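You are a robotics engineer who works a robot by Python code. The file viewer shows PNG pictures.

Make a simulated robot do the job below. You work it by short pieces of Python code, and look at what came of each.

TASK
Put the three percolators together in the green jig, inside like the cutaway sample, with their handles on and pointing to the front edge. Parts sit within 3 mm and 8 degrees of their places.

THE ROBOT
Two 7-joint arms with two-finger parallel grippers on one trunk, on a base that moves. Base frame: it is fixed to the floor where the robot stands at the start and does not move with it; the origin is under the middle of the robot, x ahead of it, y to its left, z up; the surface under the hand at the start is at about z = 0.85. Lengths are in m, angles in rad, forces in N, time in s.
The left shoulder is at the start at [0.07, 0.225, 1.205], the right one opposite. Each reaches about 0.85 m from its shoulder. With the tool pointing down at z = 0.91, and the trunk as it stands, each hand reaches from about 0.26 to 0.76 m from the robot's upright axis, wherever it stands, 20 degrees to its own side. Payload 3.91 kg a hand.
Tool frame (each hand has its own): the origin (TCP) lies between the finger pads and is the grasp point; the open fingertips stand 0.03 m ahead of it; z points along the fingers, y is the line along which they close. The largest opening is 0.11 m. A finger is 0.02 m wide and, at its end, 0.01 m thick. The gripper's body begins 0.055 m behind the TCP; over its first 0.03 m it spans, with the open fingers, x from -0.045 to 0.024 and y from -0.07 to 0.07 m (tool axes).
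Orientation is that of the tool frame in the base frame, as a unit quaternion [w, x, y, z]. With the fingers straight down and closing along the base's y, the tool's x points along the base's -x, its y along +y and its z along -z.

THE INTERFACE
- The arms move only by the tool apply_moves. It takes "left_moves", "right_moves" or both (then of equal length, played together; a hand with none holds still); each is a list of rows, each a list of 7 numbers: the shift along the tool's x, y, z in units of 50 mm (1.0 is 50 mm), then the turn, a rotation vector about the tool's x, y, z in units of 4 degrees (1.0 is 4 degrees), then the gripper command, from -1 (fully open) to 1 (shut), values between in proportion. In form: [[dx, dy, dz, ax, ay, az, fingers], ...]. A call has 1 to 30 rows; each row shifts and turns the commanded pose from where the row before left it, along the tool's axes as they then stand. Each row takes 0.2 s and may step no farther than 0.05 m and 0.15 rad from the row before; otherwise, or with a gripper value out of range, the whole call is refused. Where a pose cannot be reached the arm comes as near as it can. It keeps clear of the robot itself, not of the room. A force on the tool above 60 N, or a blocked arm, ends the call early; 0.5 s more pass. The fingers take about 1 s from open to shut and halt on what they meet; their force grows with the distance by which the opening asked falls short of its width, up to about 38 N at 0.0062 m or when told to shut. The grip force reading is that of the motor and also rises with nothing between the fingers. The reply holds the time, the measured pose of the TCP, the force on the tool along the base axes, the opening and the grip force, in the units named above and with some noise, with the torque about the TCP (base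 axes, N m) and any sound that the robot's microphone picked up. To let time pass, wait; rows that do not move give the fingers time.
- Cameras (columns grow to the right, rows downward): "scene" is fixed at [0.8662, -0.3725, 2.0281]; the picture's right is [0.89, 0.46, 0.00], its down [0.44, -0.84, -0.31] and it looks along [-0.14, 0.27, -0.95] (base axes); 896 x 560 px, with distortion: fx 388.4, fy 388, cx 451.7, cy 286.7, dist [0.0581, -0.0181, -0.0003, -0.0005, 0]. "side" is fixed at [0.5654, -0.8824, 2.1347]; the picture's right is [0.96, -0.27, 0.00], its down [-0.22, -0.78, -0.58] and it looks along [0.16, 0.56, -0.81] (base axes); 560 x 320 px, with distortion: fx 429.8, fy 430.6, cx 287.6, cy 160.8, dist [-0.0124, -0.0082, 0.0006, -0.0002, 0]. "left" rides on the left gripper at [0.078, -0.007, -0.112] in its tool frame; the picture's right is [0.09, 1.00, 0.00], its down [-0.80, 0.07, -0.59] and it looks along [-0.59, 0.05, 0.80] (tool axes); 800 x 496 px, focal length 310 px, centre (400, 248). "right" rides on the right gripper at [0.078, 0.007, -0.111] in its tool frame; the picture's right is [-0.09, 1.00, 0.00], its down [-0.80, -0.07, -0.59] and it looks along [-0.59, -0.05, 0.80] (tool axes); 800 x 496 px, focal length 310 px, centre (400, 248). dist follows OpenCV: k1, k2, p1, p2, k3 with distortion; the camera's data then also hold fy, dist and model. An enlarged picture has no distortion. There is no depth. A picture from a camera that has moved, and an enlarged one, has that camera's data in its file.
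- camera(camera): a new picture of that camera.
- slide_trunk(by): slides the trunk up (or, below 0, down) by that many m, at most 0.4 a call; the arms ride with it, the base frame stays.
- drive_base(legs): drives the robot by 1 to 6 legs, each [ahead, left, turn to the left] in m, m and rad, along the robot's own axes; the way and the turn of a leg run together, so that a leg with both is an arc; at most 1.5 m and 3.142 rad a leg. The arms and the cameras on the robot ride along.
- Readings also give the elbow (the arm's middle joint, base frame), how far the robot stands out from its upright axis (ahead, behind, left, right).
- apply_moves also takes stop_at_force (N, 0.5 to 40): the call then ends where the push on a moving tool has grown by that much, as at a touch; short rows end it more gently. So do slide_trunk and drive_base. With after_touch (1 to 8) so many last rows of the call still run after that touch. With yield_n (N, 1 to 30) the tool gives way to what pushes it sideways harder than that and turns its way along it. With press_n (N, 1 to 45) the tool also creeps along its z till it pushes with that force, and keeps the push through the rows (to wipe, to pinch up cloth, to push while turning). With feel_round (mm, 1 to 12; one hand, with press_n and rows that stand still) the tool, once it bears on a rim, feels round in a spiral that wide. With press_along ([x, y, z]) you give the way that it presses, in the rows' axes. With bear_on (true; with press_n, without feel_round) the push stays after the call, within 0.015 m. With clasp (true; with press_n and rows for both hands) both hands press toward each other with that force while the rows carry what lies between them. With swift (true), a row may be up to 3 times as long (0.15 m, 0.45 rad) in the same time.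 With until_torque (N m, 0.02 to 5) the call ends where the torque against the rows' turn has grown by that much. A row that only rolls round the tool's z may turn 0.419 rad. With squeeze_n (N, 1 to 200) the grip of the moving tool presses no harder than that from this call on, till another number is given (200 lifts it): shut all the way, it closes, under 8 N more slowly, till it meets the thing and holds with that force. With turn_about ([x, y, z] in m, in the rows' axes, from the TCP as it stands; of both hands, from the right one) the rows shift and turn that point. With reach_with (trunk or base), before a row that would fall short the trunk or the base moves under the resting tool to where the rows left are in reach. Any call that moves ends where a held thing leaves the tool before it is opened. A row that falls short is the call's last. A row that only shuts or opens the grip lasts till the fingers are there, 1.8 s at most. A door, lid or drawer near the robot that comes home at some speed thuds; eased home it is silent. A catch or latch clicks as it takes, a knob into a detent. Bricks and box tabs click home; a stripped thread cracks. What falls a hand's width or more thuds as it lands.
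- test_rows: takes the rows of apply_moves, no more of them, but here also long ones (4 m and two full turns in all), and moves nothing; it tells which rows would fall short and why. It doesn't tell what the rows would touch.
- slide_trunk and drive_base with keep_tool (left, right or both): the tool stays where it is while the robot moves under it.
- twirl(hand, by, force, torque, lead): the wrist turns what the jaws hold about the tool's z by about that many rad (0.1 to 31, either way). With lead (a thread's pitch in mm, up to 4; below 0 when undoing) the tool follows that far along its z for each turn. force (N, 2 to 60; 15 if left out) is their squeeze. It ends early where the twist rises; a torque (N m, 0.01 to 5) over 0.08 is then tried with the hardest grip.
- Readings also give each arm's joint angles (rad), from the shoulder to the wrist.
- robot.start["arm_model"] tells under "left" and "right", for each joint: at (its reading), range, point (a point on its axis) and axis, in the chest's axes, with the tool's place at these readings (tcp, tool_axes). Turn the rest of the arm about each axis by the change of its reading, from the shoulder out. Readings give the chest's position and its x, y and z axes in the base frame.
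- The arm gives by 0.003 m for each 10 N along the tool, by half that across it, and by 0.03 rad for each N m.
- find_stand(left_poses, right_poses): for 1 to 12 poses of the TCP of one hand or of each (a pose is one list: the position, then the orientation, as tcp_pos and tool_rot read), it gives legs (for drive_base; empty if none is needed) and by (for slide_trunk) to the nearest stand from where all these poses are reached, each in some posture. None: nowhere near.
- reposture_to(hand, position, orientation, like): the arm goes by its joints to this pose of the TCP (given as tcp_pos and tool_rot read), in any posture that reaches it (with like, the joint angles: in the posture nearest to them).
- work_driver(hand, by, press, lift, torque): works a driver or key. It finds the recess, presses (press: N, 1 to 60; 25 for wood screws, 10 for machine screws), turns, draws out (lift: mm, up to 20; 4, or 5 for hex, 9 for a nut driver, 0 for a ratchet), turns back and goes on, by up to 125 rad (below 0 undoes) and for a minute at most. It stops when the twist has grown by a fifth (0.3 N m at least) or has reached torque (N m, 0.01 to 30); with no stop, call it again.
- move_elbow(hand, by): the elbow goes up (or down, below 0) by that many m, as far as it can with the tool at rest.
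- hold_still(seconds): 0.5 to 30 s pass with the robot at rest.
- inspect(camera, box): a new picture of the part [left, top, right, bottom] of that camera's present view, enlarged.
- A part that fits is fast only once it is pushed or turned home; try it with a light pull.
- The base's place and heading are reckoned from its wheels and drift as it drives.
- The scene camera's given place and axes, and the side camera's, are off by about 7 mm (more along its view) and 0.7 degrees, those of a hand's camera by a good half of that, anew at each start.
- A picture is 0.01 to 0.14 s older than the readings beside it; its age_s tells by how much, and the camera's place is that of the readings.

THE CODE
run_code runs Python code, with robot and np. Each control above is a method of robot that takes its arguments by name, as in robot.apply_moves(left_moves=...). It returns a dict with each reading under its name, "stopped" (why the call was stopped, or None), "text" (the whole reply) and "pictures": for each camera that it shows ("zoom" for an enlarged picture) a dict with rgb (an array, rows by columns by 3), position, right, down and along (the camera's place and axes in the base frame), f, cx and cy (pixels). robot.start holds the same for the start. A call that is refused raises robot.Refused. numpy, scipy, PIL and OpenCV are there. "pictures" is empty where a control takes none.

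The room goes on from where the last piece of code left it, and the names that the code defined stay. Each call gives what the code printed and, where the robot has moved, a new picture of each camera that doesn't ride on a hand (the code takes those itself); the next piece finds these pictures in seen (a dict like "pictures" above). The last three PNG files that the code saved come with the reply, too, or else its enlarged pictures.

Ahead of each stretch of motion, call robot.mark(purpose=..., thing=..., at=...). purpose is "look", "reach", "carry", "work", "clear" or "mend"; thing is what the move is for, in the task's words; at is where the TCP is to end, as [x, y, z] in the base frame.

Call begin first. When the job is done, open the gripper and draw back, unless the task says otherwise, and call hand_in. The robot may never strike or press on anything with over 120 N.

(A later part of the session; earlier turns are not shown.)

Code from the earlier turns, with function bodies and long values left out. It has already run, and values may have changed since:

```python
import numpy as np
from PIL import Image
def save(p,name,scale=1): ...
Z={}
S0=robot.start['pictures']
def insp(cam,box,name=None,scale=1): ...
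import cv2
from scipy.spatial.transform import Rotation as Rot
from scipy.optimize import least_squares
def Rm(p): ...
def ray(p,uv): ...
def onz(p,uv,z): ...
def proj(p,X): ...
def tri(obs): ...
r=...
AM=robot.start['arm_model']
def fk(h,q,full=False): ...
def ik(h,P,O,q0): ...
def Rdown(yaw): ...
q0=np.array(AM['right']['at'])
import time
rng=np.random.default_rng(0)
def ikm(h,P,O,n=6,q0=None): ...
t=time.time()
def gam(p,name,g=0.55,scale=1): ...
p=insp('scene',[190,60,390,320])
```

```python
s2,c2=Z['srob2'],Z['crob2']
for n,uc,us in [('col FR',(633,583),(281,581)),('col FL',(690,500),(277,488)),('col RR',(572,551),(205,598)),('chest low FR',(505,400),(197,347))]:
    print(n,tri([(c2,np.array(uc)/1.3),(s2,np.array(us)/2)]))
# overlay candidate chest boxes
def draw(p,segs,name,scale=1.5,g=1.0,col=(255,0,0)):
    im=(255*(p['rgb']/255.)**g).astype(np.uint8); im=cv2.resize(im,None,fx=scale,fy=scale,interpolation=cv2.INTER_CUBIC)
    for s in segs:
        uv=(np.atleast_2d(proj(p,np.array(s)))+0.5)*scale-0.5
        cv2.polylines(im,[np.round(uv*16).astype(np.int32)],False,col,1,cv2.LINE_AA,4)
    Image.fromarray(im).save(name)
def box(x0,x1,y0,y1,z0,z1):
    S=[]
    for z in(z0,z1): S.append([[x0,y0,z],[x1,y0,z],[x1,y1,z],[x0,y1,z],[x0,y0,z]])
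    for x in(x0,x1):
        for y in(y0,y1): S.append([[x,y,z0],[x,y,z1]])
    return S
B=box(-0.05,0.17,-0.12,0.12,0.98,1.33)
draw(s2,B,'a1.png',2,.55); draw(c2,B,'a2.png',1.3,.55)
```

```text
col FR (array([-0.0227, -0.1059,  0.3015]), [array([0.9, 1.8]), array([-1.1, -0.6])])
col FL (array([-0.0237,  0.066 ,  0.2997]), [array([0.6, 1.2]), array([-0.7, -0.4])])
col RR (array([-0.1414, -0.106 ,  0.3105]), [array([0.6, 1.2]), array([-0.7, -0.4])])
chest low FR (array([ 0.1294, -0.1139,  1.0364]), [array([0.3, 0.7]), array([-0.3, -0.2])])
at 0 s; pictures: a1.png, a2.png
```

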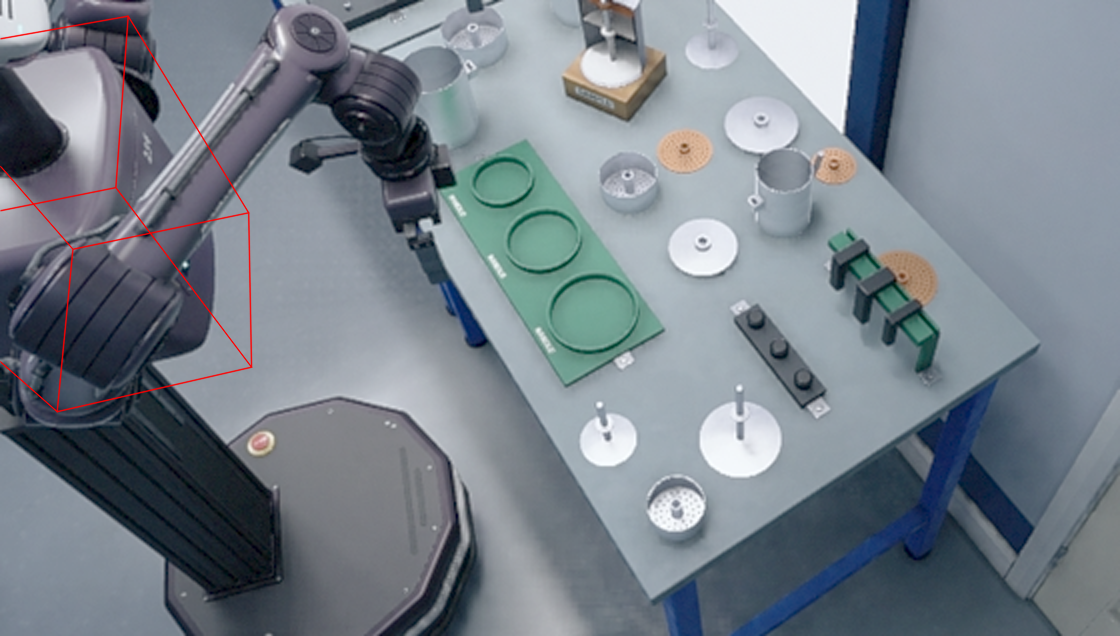

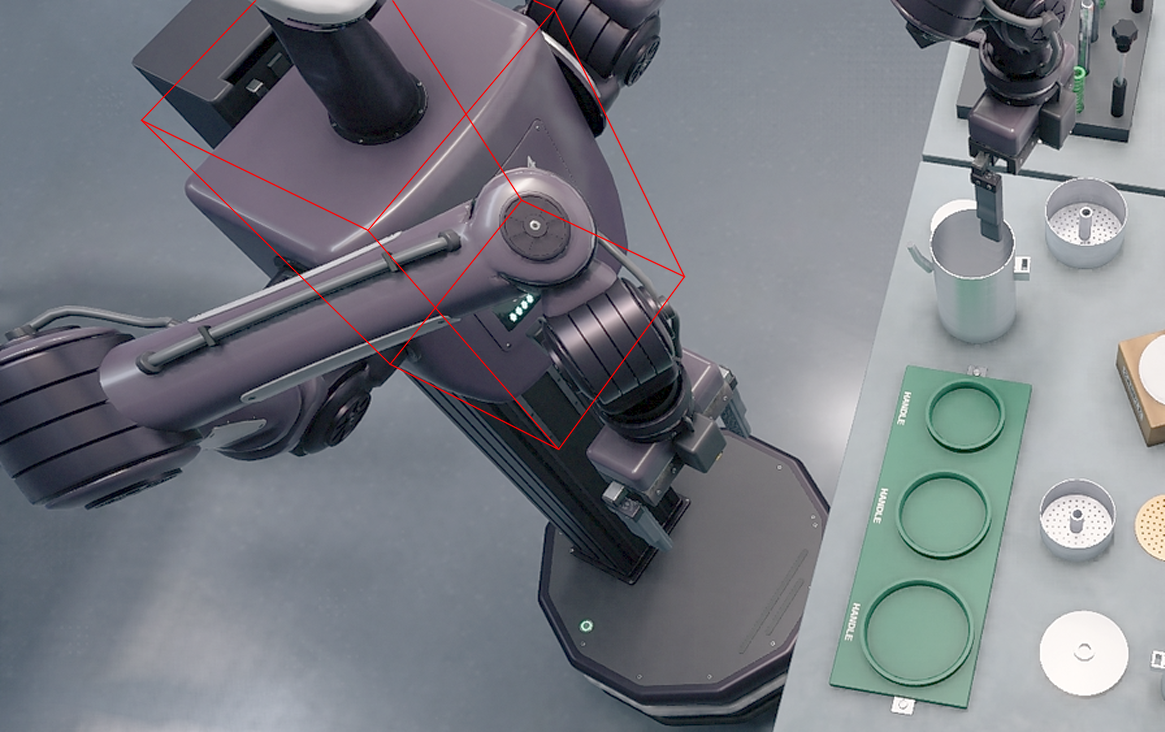

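```python
def q2R(q): return Rot.from_quat([q[1],q[2],q[3],q[0]]).as_matrix()
def R2q(R):
    q=Rot.from_matrix(R).as_quat(); return [q[3],q[0],q[1],q[2]]
ST=dict(robot.start)
def pose(h,st=None):
    st=st or ST; return np.array(st[h+'_tcp_pos'],float),q2R(st[h+'_tool_rot'])
def mkrows(P0,R0,poses,grips):
    rows=[]
    for (P,R),g in zip(poses,grips):
        d=R0.T@(np.array(P)-P0)/0.05; a=Rot.from_matrix(R0.T@R).as_rotvec()/np.radians(4)
        rows.append([*map(float,d),*map(float,a),float(g)]); P0,R0=np.array(P),R
    return rows
def test(h,poses):
    P0,R0=pose(h); rows=mkrows(P0,R0,poses,[-1]*len(poses))
    return robot.test_rows(**{h+'_moves':rows})
t=time.time()
r=test('right',[([0.5,-0.13,1.0],Rdown(0))]+[([x,-0.13,1.0],Rdown(0)) for x in np.arange(0.36,0.17,-0.02)])
print(r, time.time()-t)
r=test('right',[([0.5,-0.225,0.88],Rdown(0))]+[([x,-0.225,0.88],Rdown(0)) for x in np.arange(0.62,0.75,0.01)])
print(r['text'])
```

```text
{'stopped': None, 'text': 'right hand would fall short: row 2, 3, 4, 5, 6, 7, 8, 9, 10, 11 (row 2: joint 5, 7 at its end (1 is at the shoulder); short by 0.018 m and 0.0 rad; the last pose is in reach with the trunk moved by -0.2 m; with reach_with the robot looks for a place from which the rows are in reach)', 'right hand would fall short': 'row 2, 3, 4, 5, 6, 7, 8, 9, 10, 11 (row 2: joint 5, 7 at its end (1 is at the shoulder); short by 0.018 m and 0.0 rad; the last pose is in reach with the trunk moved by -0.2 m; with reach_with the robot looks for a place from which the rows are in reach)', 'pictures': {}} 0.550433874130249
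right hand would fall short: row 9, 10, 11, 12, 13, 14 (row 9: joint 3 at its end (1 is at the shoulder); short by 0.011 m and 0.0 rad; no clear posture reaches the last pose from here; it does with the base 0.1 m ahead and 0.0 to the left; it does with the tool turned by [0.0, -0.524, 0.0] rad about the base axes; with reach_with the robot looks for a place from which the rows are in reach)
at 0 s; pictures: scene, side
```

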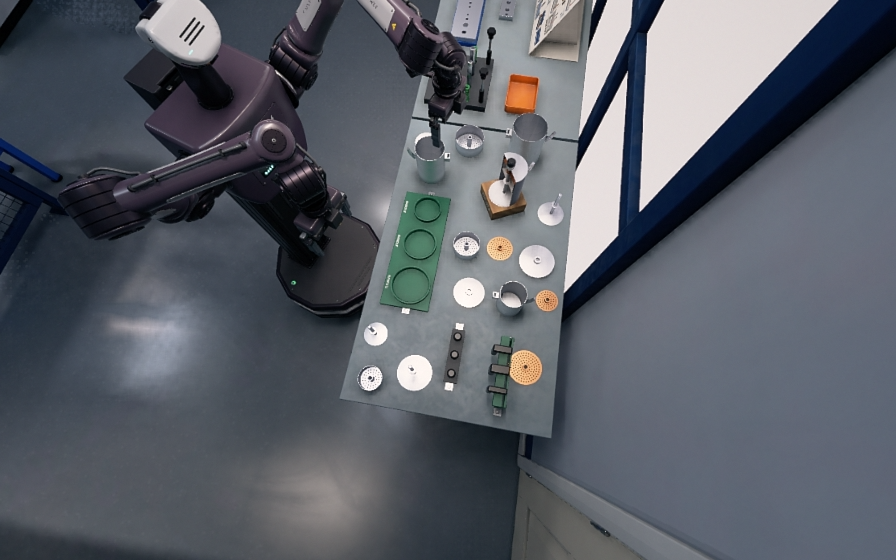

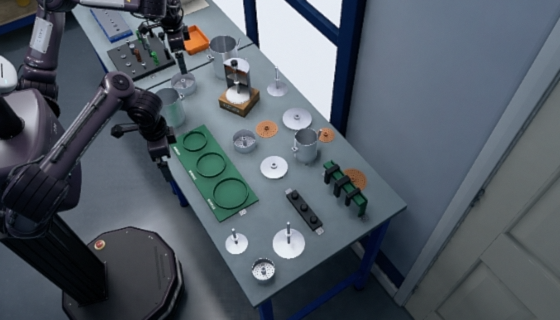

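```python
def rod(ax,a):
    x,y,z=ax;K=np.array([[0,-z,y],[z,0,-x],[-y,x,0]]);return np.eye(3)+np.sin(a)*K+(1-np.cos(a))*K@K
KM={h:dict(ax=[np.array(a)/np.linalg.norm(a) for a in AM[h]['axis']],pt=[np.array(a) for a in AM[h]['point']],at=np.array(AM[h]['at']),tcp=np.array(AM[h]['tcp']),O=np.array(AM[h]['tool_axes']).T,lo=np.array(AM[h]['range'])[:,0],hi=np.array(AM[h]['range'])[:,1]) for h in('left','right')}
def fkJ(h,q):
    m=KM[h];R=np.eye(3);t=np.zeros(3);pts=np.zeros((7,3));axs=np.zeros((7,3))
    for i in range(7):
        pt=m['pt'][i];pts[i]=R@pt+t;axs[i]=R@m['ax'][i]
        Ri=rod(m['ax'][i],q[i]-m['at'][i]);t=R@(pt-Ri@pt)+t;R=R@Ri
    P=R@m['tcp']+t
    return P,R@m['O'],np.r_[np.cross(axs,P-pts).T,axs.T],pts
def ikf(h,P,O,q0,free7=False,it=60,mg=0.02):
    m=KM[h];lo=m['lo']+mg;hi=m['hi']-mg
    if free7: lo=lo.copy();hi=hi.copy();lo[6]=-20;hi[6]=20
    q=np.clip(np.array(q0,float),lo,hi)
    for k in range(it):
        p,o,J,_=fkJ(h,q); e=np.r_[P-p,0.3*cv2.Rodrigues(O@o.T)[0].ravel()]
        if np.linalg.norm(e)<2e-4: break
        J=J.copy();J[3:]*=0.3;act=np.ones(7,bool)
        for _ in range(4):
            Ja=J*act;dq=Ja.T@np.linalg.solve(Ja@Ja.T+1e-4*np.eye(6),e)
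            bad=act&(((q<=lo+1e-9)&(dq<0))|((q>=hi-1e-9)&(dq>0)))
            if not bad.any():break
            act&=~bad
        dq*=min(1,0.3/max(np.abs(dq).max(),1e-9));q=np.clip(q+dq,lo,hi)
    return q,np.linalg.norm(e)
t=time.time()
for dz in [-0.33,-0.2,-0.05]:
    print('dz',dz,' (q7 at yaw 0; . = unreachable)')
    ys=np.arange(0.15,-0.56,-0.07)
    print('     ',' '.join(f'{y:6.2f}' for y in ys))
    for x in [0.68,0.65,0.6,0.5,0.4,0.35,0.3,0.25]:
        o=[]
        for y in ys:
            q,e=ikf('right',np.array([x,y,dz]),Rdown(0),q0,True)
            o.append(f'{q[6]:6.2f}' if e<1e-3 else '     .')
        print(f'{x:5.2f}',' '.join(o))
print(time.time()-t)
print(ikf('right',np.array([.45,-.2,-.2]),Rdown(0),q0,True),ikf('right',np.array([.45,-.2,-.2]),Rdown(0.5),q0,True))
```

```text
dz -0.33  (q7 at yaw 0; . = unreachable)
        0.15   0.08   0.01  -0.06  -0.13  -0.20  -0.27  -0.34  -0.41  -0.48  -0.55
 0.68      .      .      .      .      .      .      .      .      .      .      .
 0.65      .      .      .      .   2.51   2.42   2.29   2.11      .      .      .
 0.60      .      .   2.76   2.70   2.62   2.51   2.38   2.24   2.06   1.84      .
 0.50      .   3.05   3.01   2.93   2.81   2.67   2.50   2.32   2.11   1.90   1.71
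 0.40   3.33   3.31   3.25   3.15   3.00   2.81   2.59   2.33   2.07   1.84   1.62
 0.35   3.46   3.45   3.39   3.27   3.11   2.88   2.62   2.32   2.03   1.77   1.53
 0.30   3.60   3.59   3.53   3.42   3.23   2.96   2.64   2.29   1.99   1.74   1.51
 0.25   3.66   3.74   3.69   3.58   3.31      .      .   2.25   1.94   1.68      .
dz -0.2  (q7 at yaw 0; . = unreachable)
        0.15   0.08   0.01  -0.06  -0.13  -0.20  -0.27  -0.34  -0.41  -0.48  -0.55
 0.68      .      .      .      .      .      .      .      .      .      .      .
 0.65      .      .      .      .   2.42   2.32   2.15   1.88      .      .      .
 0.60      .      .   2.70   2.64   2.56   2.44   2.30   2.14   1.90   1.58      .
 0.50      .   3.02   2.99   2.91   2.79   2.64   2.46   2.27   2.03   1.80   1.56
 0.40   3.32   3.31   3.26   3.17   3.02   2.82   2.59   2.34      .      .      .
 0.35   3.46   3.46   3.41   3.31   3.15   2.92   2.65      .      .      .   1.62
 0.30   3.61   3.62   3.58   3.47   3.29      .   2.71      .      .      .      .
 0.25   3.76   3.78   3.76   3.66      .      .      .      .      .      .      .
dz -0.05  (q7 at yaw 0; . = unreachable)
        0.15   0.08   0.01  -0.06  -0.13  -0.20  -0.27  -0.34  -0.41  -0.48  -0.55
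 0.68      .      .      .      .      .      .      .      .      .      .      .
 0.65      .      .      .      .      .      .      .      .      .      .      .
 0.60      .      .      .   2.27   2.27   2.15      .      .      .      .      .
 0.50      .   2.80   2.78   2.71   2.60   2.45   2.27      .      .      .      .
 0.40   3.13   3.14   3.10   3.01   2.86   2.66   2.45      .      .      .      .
 0.35   3.29   3.30   3.26   3.16   2.99   2.77      .      .      .      .      .
 0.30   3.46   3.47   3.43   3.33   3.14   2.88      .      .      .      .      .
 0.25   3.62   3.65   3.62   3.52   3.31      .      .      .      .      .      .
6.915799379348755
(array([ 2.3005,  0.6688, -2.3019,  1.9466, -1.1552,  0.4331,  2.7306]), np.float64(4.102032146497419e-07)) (array([ 2.3365,  0.6447, -2.3519,  1.9534, -1.1085,  0.4531,  2.2467]), np.float64(1.0035092885681751e-06))
at 0 s; pictures: none, as the robot has not moved
```

```python
CAM={k:S0[k] for k in S0}
def zoomat(cam,X,w,P=None):
    P=P or CAM[cam]; H,W=P['rgb'].shape[:2]
    uv=proj(P,np.array(X,float)); d=(np.array(X)-P['position'])@P['along']
    hw=max(w/d*P['f']/2,W/12); hh=hw*H/W
    hw=min(hw,W/2);hh=min(hh,H/2)
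    cx=np.clip(uv[0],hw,W-hw);cy=np.clip(uv[1],hh,H-hh)
    return robot.inspect(camera=cam,box=[int(cx-hw),int(cy-hh),int(np.ceil(cx+hw)),int(np.ceil(cy+hh))])['pictures']['zoom']
def crop(p,X,w,size=420,g=1.0):
    uv=proj(p,np.array(X,float)); d=(np.array(X)-p['position'])@p['along']; hw=w/d*p['f']/2
    s=size/(2*hw); M=np.array([[s,0,size/2-s*uv[0]],[0,s,size/2-s*uv[1]]])
    im=cv2.warpAffine(np.ascontiguousarray(p['rgb']),M,(size,size),flags=cv2.INTER_CUBIC)
    if g!=1: im=(255*(im/255.)**g).astype(np.uint8)
    return im,M
def mosaic(ims,n,name):
    h,w=ims[0].shape[:2]; ims=list(ims)+[np.zeros_like(ims[0])]*((-len(ims))%n)
    Image.fromarray(np.vstack([np.hstack(ims[i:i+n]) for i in range(0,len(ims),n)])).save(name)
G=dict(ringS=(.4925,.166),ringM=(.5314,.0428),ringL=(.5747,-.0929),basketM=(.6726,.1017),sprM=(.7684,.1548),lidL=(.894,.1656),lidM=(.7475,-.0293),potS=(.8775,.0016),sprS=(.9763,.0633),stemM=(.8652,.3488),stemS=(.5544,-.277),basketS=(.6132,-.3982),stemL=(.7161,-.3235),k1=(.7817,-.1734),k2=(.7985,-.2254),k3=(.8147,-.2776),sprL=(1.0,-.158),potM=(.4276,.3105),basketL=(.4983,.4681),potL=(.6878,.5268),lidS=(.3606,.3974),rack=(.94,-.185),sample=(.71,.31))
PIC={}
for n,xy in G.items():
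    z=0.92 if n[:3] in('pot','ste','rac','sam') else 0.865
    for cam in('scene','side'): PIC[n,cam]=zoomat(cam,[*xy,z],0.2)
ims=[]
for cam in('scene','side'):
    for n in('potS','potM','potL'): ims.append(crop(PIC[n,cam],[*G[n],.93],0.22,480)[0])
mosaic(ims,3,'a1.png')
ims=[]
for cam in('scene','side'):
    for n in('lidL','lidM','sprM'): ims.append(crop(PIC[n,cam],[*G[n],.86],0.13,480)[0])
mosaic(ims,3,'a2.png')
ims=[]
for cam in('scene','side'):
    for n in('basketS','basketM','basketL'): ims.append(crop(PIC[n,cam],[*G[n],.87],0.13,480)[0])
mosaic(ims,3,'a3.png')
```

```text
at 0 s; pictures: a1.png, a2.png, a3.png
```

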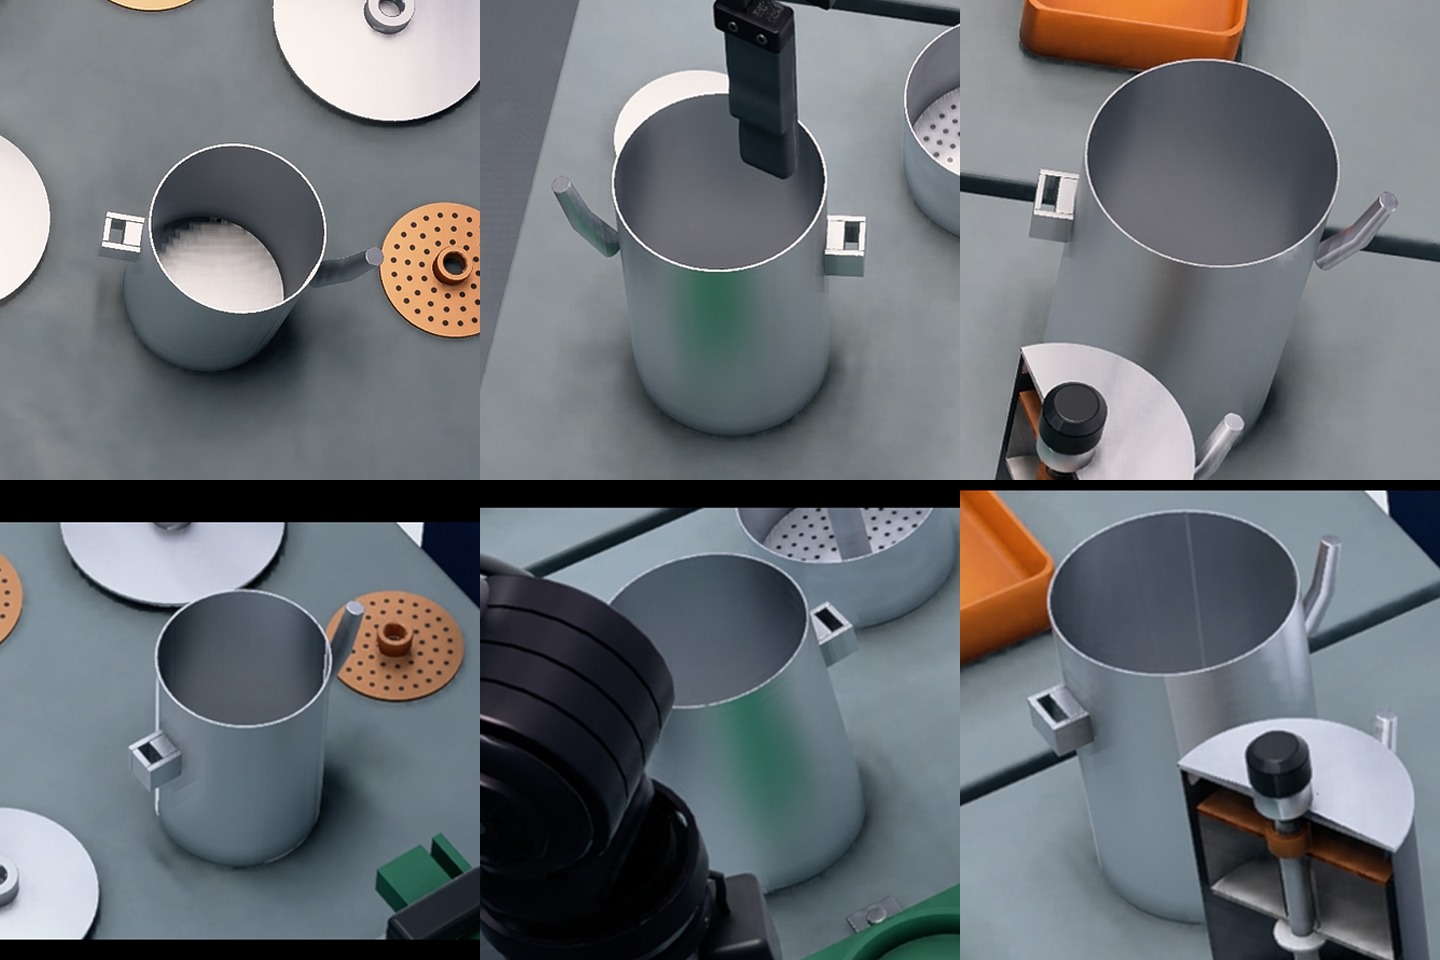

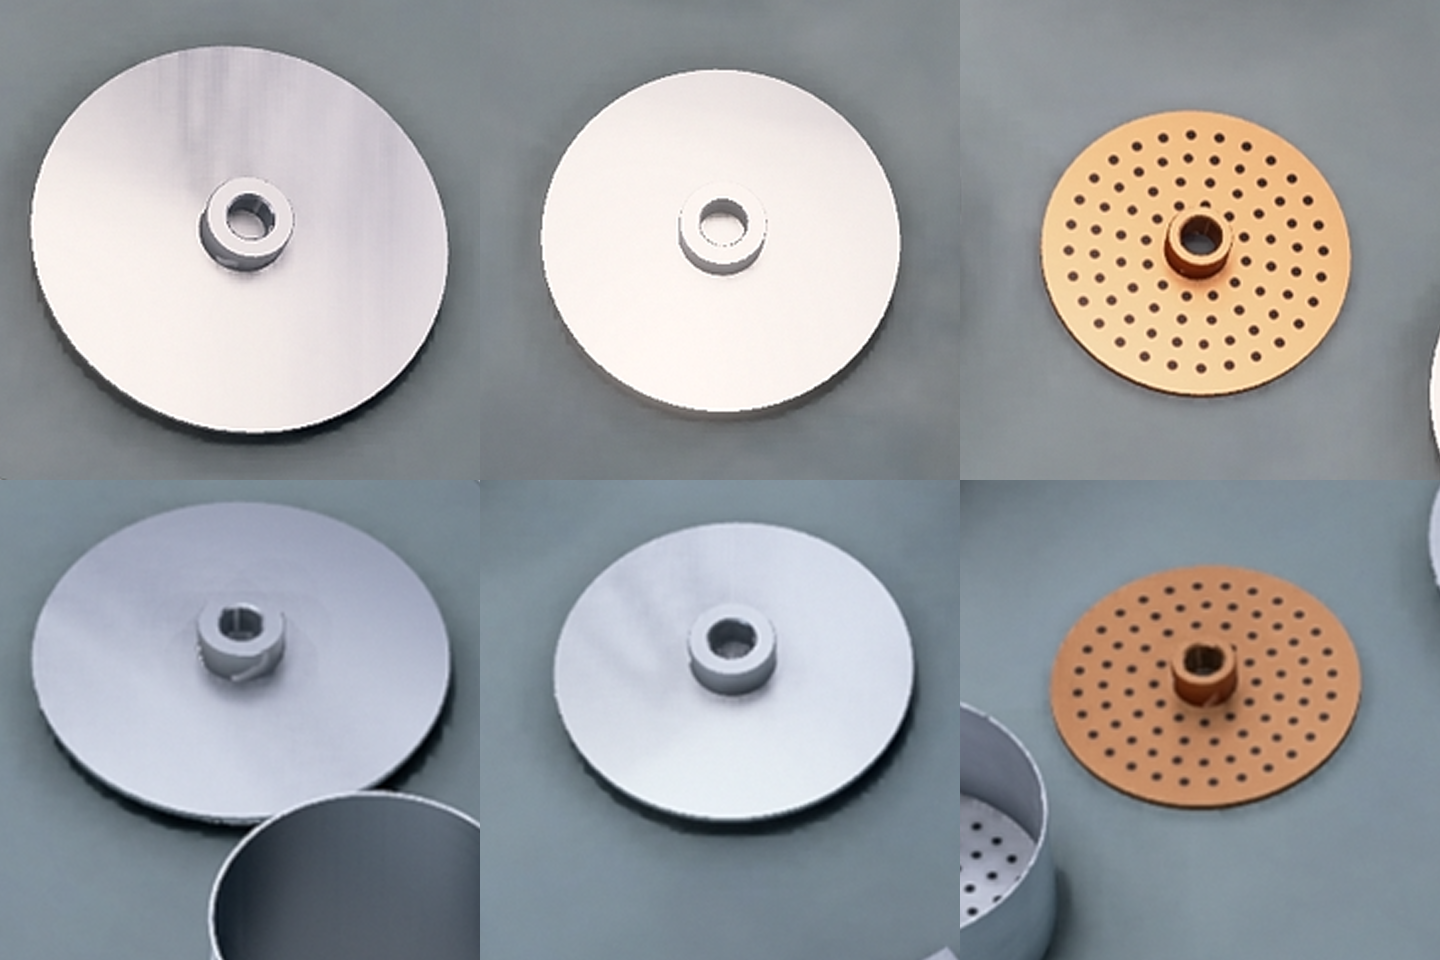

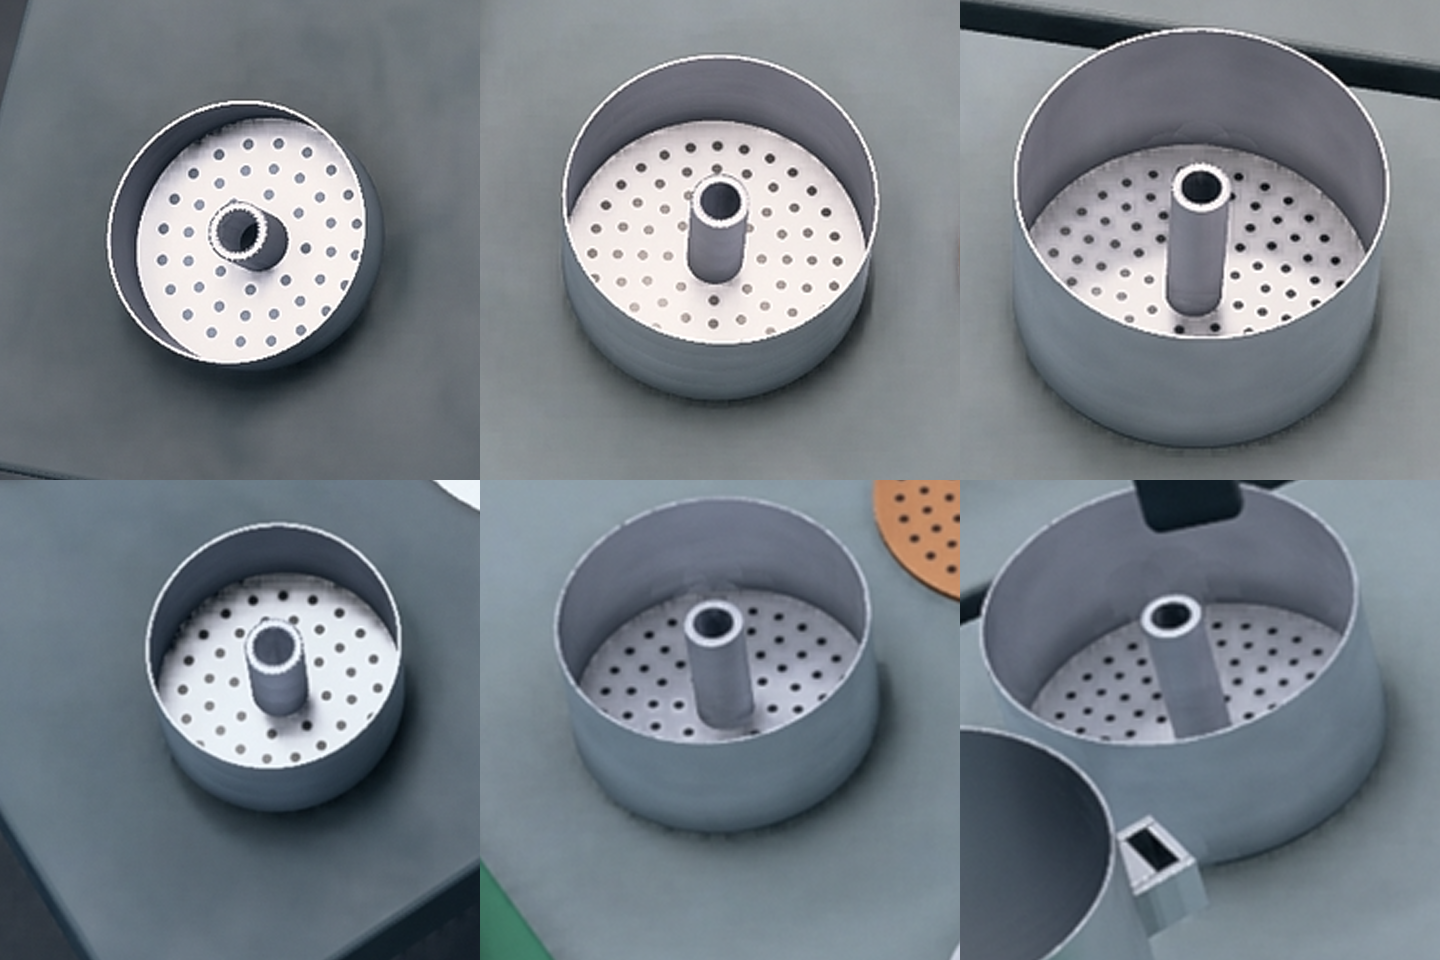

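```python
def uncrop(p,X,w,uv,size=480):
    _,M=crop(p,X,w,size); return (np.array(uv,float)%size-M[:,2])/M[0,0]
def tri2(n,z,w,u1,u2):
    X=[*G[n],z]; return tri([(PIC[n,c],uncrop(PIC[n,c],X,w,u)) for c,u in(('scene',u1),('side',u2))])
for n,z,w,u1,u2 in [('potS',.93,.22,(237,229),(244,658)),('potM',.93,.22,(720,182),(707,630)),('potL',.93,.22,(1212,163),(1174,592)),
  ('lidL',.86,.13,(240,239),(241,661)),('lidL',.86,.13,(249,218),(240,622)),('lidM',.86,.13,(241,240),(254,190)),('lidM',.86,.13,(243,222),(252,160)),('sprM',.86,.13,(236,252),(246,205)),('sprM',.86,.13,(240,237),(243,180)),
  ('basketS',.87,.13,(237,232),(274,166)),('basketM',.87,.13,(240,200),(233,140)),('basketL',.87,.13,(242,184),(209,135))]:
    print(n,tri2(n,z,w,u1,u2))
ims=[]
for cam in('scene','side'):
    for n in('stemS','stemM','stemL'): ims.append(crop(PIC[n,cam],[*G[n],.9],0.16,480)[0])
mosaic(ims,3,'a1.png')
ims=[]
for cam in('scene','side'):
    for n in('sprS','sprL','k2'): ims.append(crop(PIC[n,cam],[*G[n],.86],0.16,480)[0])
mosaic(ims,3,'a2.png')
ims=[]
for cam in('scene','side'):
    for n in('ringS','ringM','ringL'): ims.append(crop(PIC[n,cam],[*G[n],.865],0.16,480)[0])
mosaic(ims,3,'a3.png')
```

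```text
potS (array([ 0.8725, -0.0172,  0.9986]), [array([-1.6, -2.4]), array([2.2, 0.8])])
potM (array([0.4375, 0.2976, 0.9963]), [array([-1.9, -5. ]), array([3.5, 2.6])])
potL (array([0.6867, 0.4936, 1.0243]), [array([ -4. , -12.2]), array([7.8, 5.9])])
lidL (array([0.8907, 0.1472, 0.9039]), [array([-2.6, -4.3]), array([3.8, 1.5])])
lidL (array([0.8898, 0.1459, 0.9208]), [array([-2.8, -4.6]), array([4.1, 1.6])])
lidM (array([ 0.7506, -0.0392,  0.8957]), [array([-0.9, -1.4]), array([1.3, 0.5])])
lidM (array([ 0.7504, -0.0386,  0.9089]), [array([-0.7, -1. ]), array([1. , 0.4])])
sprM (array([0.7696, 0.1385, 0.8916]), [array([-2.2, -4. ]), array([3.4, 1.5])])
sprM (array([0.7694, 0.1383, 0.902 ]), [array([-2.4, -4.4]), array([3.7, 1.7])])
basketS (array([ 0.6231, -0.397 ,  0.9152]), [array([2. , 4.1]), array([-3.8, -1.5])])
basketM (array([0.6748, 0.0909, 0.9241]), [array([-1.8, -3.5]), array([3. , 1.5])])
basketL (array([0.5013, 0.4552, 0.9157]), [array([-2.9, -8.3]), array([5.9, 4.4])])
at 0 s; pictures: a1.png, a2.png, a3.png
```

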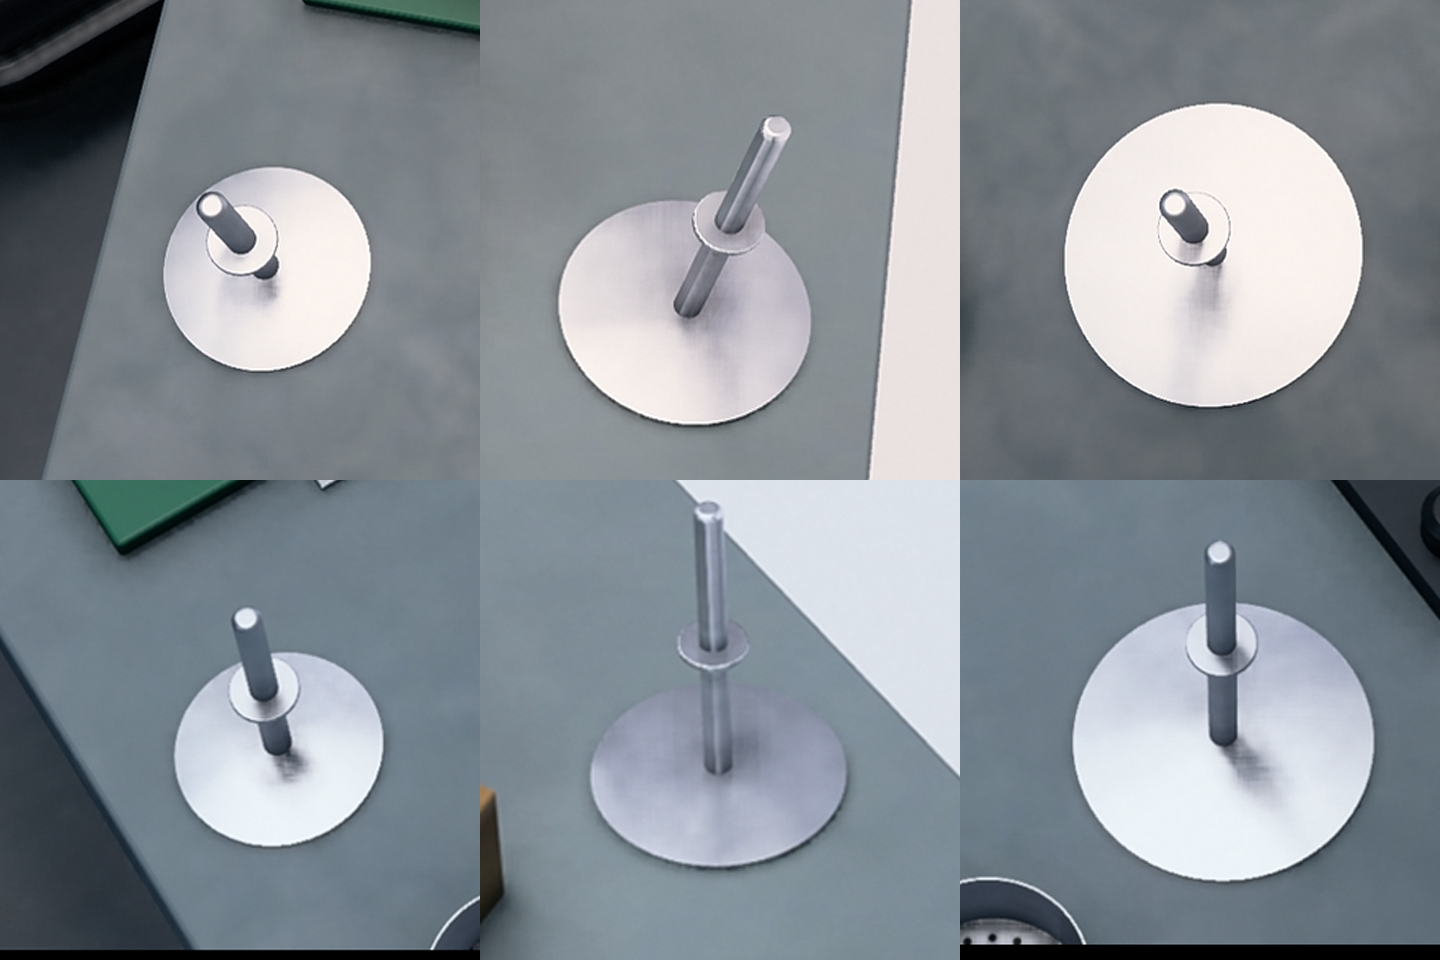

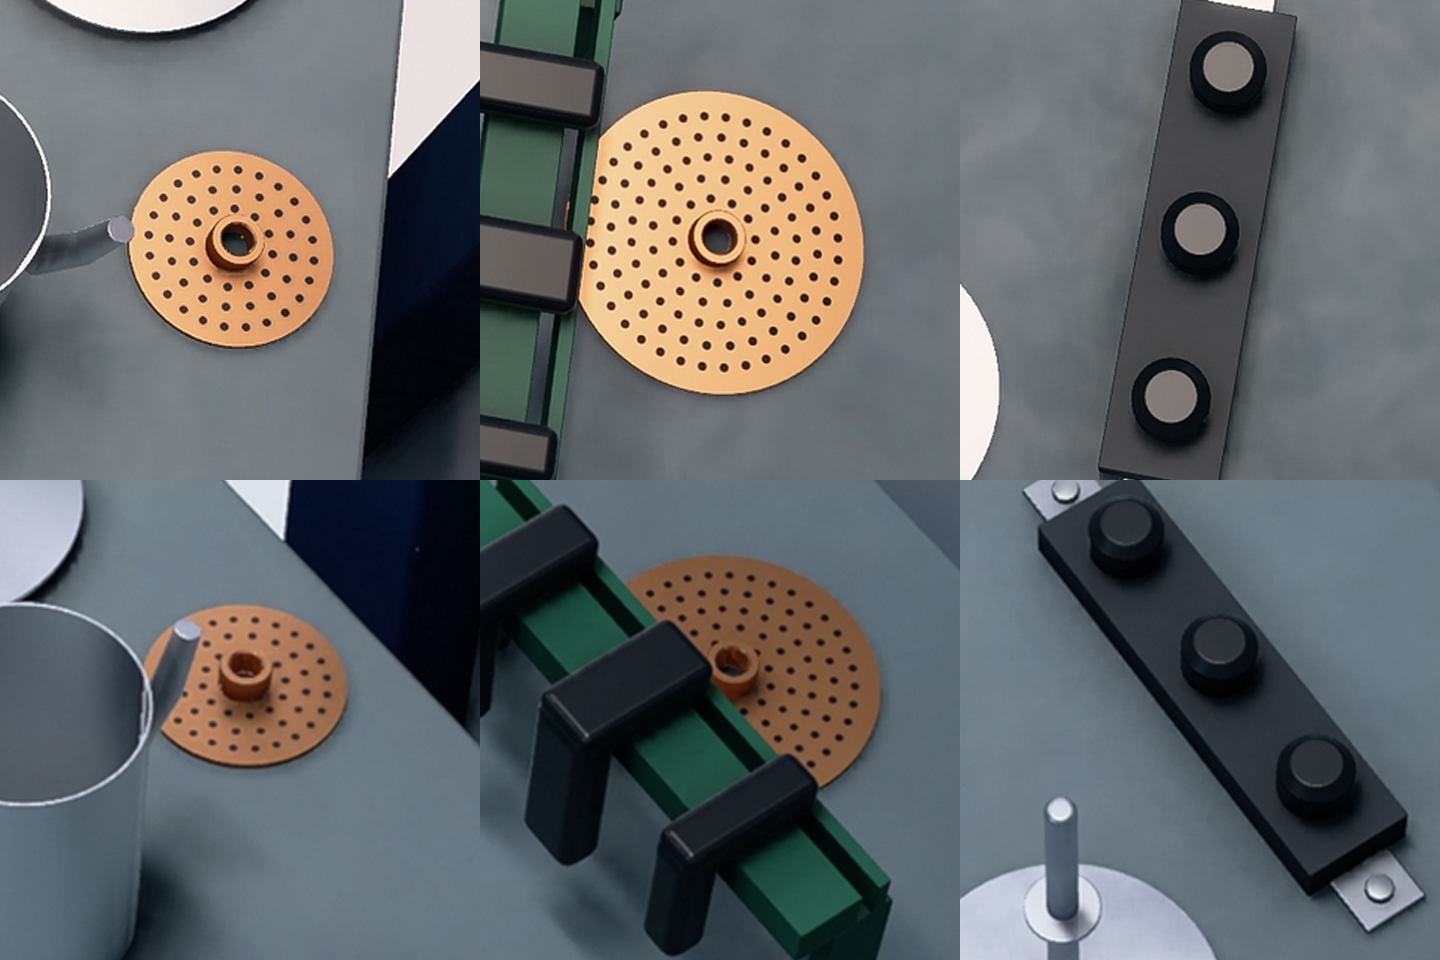

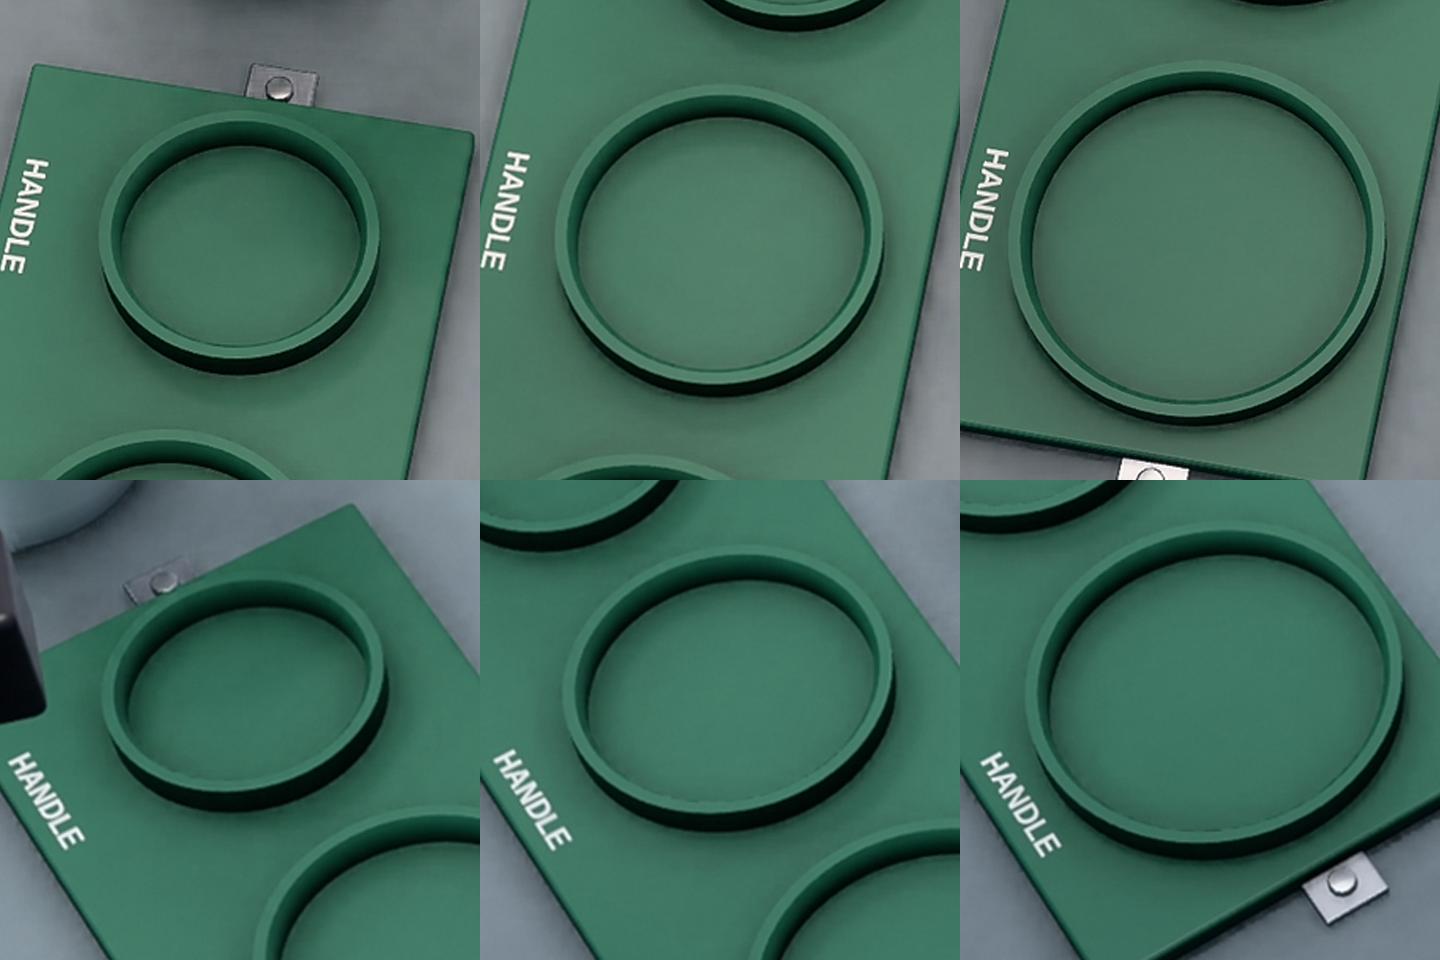

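```python
CC={k:np.zeros(6) for k in('scene','side','left','right')}   # shift (cam axes), rotvec (cam axes)
STAND={0:np.zeros(6)}; CUR=[0]
def Tst(s):
    v=STAND[s] if not isinstance(s,np.ndarray) else s
    return Rot.from_rotvec(v[3:]).as_matrix(),v[:3]
def cor(p,cam=None,cc=None,sv=None):
    cam=cam or p['cam']; c=CC[cam] if cc is None else cc
    R=Rm(p).T; U,_,Vt=np.linalg.svd(R); R=U@Vt
    pos=np.array(p['position'])+R@c[:3]; R=R@cv2.Rodrigues(np.array(c[3:],float))[0]
    if cam in('left','right'):
        Rs,ts=Tst(p.get('stand',0) if sv is None else sv); pos=Rs@pos+ts; R=Rs@R
    q=dict(p); q.update(position=pos,right=R[:,0],down=R[:,1],along=R[:,2]); return q
for k in S0: S0[k]['cam']=k; S0[k]['stand']=0
for (n,c),p in PIC.items(): p['cam']=c; p['stand']=0
for n in 'abc': Z[n]['cam']='scene'
PO=[]
def add2(name,n,z,w,u1,u2):
    X=[*G[n],z]
    for c,u in(('scene',u1),('side',u2)):
        if u is not None: PO.append((name,PIC[n,c],uncrop(PIC[n,c],X,w,u),2.0))
for a_ in [('potS','potS',.93,.22,(237,229),(244,658)),('potM','potM',.93,.22,(720,182),(707,630)),('potL','potL',.93,.22,(1212,163),(1174,592)),
  ('lidL','lidL',.86,.13,(240,239),(241,661)),('lidLb','lidL',.86,.13,(249,218),(240,622)),('lidM','lidM',.86,.13,(241,240),(254,190)),('lidMb','lidM',.86,.13,(243,222),(252,160)),('sprM','sprM',.86,.13,(236,252),(246,205)),('sprMb','sprM',.86,.13,(240,237),(243,180)),
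  ('basketS','basketS',.87,.13,(237,232),(274,166)),('basketM','basketM',.87,.13,(240,200),(233,140)),('basketL','basketL',.87,.13,(242,184),(209,135)),
  ('stemS','stemS',.9,.16,(267,269),(279,749)),('stemSt','stemS',.9,.16,(211,207),(246,618)),('stemM','stemM',.9,.16,(685,312),(718,774)),('stemMt','stemM',.9,.16,(776,127),(708,508)),('stemL','stemL',.9,.16,(1213,255),(1223,742)),('stemLt','stemL',.9,.16,(1174,204),(1219,552)),
  ('sprS','sprS',.86,.16,(232,249),(245,685)),('sprSb','sprS',.86,.16,(237,238),(244,664)),('sprLb','sprL',.86,.16,(717,237),(733,660)),
  ('k1','k2',.86,.16,(1228,66),(1124,522)),('k2','k2',.86,.16,(1200,229),(1220,641)),('k3','k2',.86,.16,(1170,396),(1318,763)),
  ('ringS','ringS',.865,.16,(239,235),(243,683)),('ringM','ringM',.865,.16,(719,234),(727,679)),('ringL','ringL',.865,.16,(1197,239),(1213,682)),('c1','ringS',.865,.16,(34,65),None),('c2','ringS',.865,.16,(474,133),(353,504))]: add2(*a_)
PO+= [('c3',Z['b'],np.array([259,488.]),2),('c4',Z['b'],np.array([66,455.]),2),('t1',Z['c'],np.array([19,393.]),2)]
for n,uv in dict(ringS=(492,100),ringM=(350,135),ringL=(206,176),sprMb=(498,369),basketL=(860,151),lidMb=(331,349),lidLb=(511,448),c3=(200,263),c4=(72,96),c2=(582,171),k1=(204,368),k2=(163,375),k3=(123,383)).items(): PO.append((n,S0['left'],np.array(uv)/1.5,1.0))
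for n,uv in dict(ringS=(943,178),ringM=(799,229),ringL=(657,285),stemSt=(462,328),stemS=(483,280),lidMb=(713,411),c4=(560,238),c3=(617,356),c1=(1019,46),c2=(1004,223),t1=(300,298),stemMt=(1049,516)).items(): PO.append((n,S0['right'],np.array(uv)/1.5,1.0))
names=sorted({o[0] for o in PO})
X0=np.array([tri([(o[1],o[2]) for o in PO if o[0]==n])[0] for n in names])
cams=list(CC)
SIG=dict(scene=np.r_[.006,.006,.012,[np.radians(.6)]*3],side=np.r_[.006,.006,.012,[np.radians(.6)]*3],left=np.r_[.003,.003,.005,[np.radians(.35)]*3],right=np.r_[.003,.003,.005,[np.radians(.35)]*3])
def f(v):
    cc={c:v[6*i:6*i+6] for i,c in enumerate(cams)}; X=dict(zip(names,v[24:].reshape(-1,3)))
    r=[(proj(cor(p,cc=cc[p['cam']]),X[n])-uv)/s for n,p,uv,s in PO]
    r+=[cc[c]/SIG[c] for c in cams]
    for g in [('stemS','stemM','stemL'),('sprM','sprS'),('sprMb','sprSb','sprLb'),('ringS','ringM','ringL'),('c1','c2','c3','c4'),('k1','k2','k3'),('lidM','lidL')]:
        zz=np.array([X[n][2] for n in g]); r.append((zz-zz.mean())/0.0005)
    for n in 'SML': r.append((X['stem'+n][:2]-X['stem'+n+'t'][:2])/0.0005)
    return np.concatenate(r)
s=least_squares(f,np.r_[np.zeros(24),X0.ravel()],loss='soft_l1',x_scale=0.01)
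for i,c in enumerate(cams): CC[c]=s.x[6*i:6*i+6]; print(c,CC[c][:3]*1000,np.degrees(CC[c][3:]))
PX=dict(zip(names,s.x[24:].reshape(-1,3)))
for n in names: print(n,PX[n])
print(np.round(np.sort(np.abs(s.fun))[-10:],1))
```

```text
scene [ 0.0035 -1.0647 -6.3613] [ 0.3414  0.1698 -0.356 ]
side [-0.2896  1.1913 -2.2888] [-0.1959 -0.222   0.7091]
left [-0.3521 -2.1839 -3.4961] [ 0.2294 -0.3842 -0.18  ]
right [0.9247 1.9617 6.0357] [-0.2616  0.0205  0.1766]
basketL [0.4947 0.4755 0.9019]
basketM [0.6693 0.1131 0.8935]
basketS [ 0.6157 -0.39    0.8863]
c1 [0.3927 0.2046 0.8613]
c2 [0.5384 0.252  0.8614]
c3 [ 0.6631 -0.135   0.8613]
c4 [ 0.5174 -0.1812  0.8611]
k1 [ 0.7822 -0.1643  0.8841]
k2 [ 0.7991 -0.2169  0.884 ]
k3 [ 0.8158 -0.2692  0.8841]
lidL [0.8934 0.1793 0.8586]
lidLb [0.8929 0.1799 0.8727]
lidM [ 0.7471 -0.0188  0.8587]
lidMb [ 0.7474 -0.0192  0.8751]
potL [0.6829 0.5238 1.002 ]
potM [0.4293 0.3147 0.9838]
potS [0.8741 0.0055 0.9606]
ringL [ 0.5726 -0.0863  0.8702]
ringM [0.5277 0.0519 0.8701]
ringS [0.489  0.175  0.8702]
sprLb [ 1.0003 -0.1482  0.8646]
sprM [0.767  0.1666 0.8525]
sprMb [0.7671 0.1658 0.8646]
sprS [0.9766 0.0741 0.8524]
sprSb [0.9754 0.0737 0.8646]
stemL [ 0.717  -0.3161  0.853 ]
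stemLt [ 0.7169 -0.3159  0.9933]
stemM [0.8637 0.3627 0.8531]
stemMt [0.8636 0.3627 0.9729]
stemS [ 0.5551 -0.2705  0.8531]
stemSt [ 0.5551 -0.2705  0.9536]
t1 [ 0.5615 -0.4814  0.8487]
[1.  1.1 1.1 1.1 1.2 1.2 1.3 1.3 1.7 2.3]
at 0 s; pictures: none, as the robot has not moved
```

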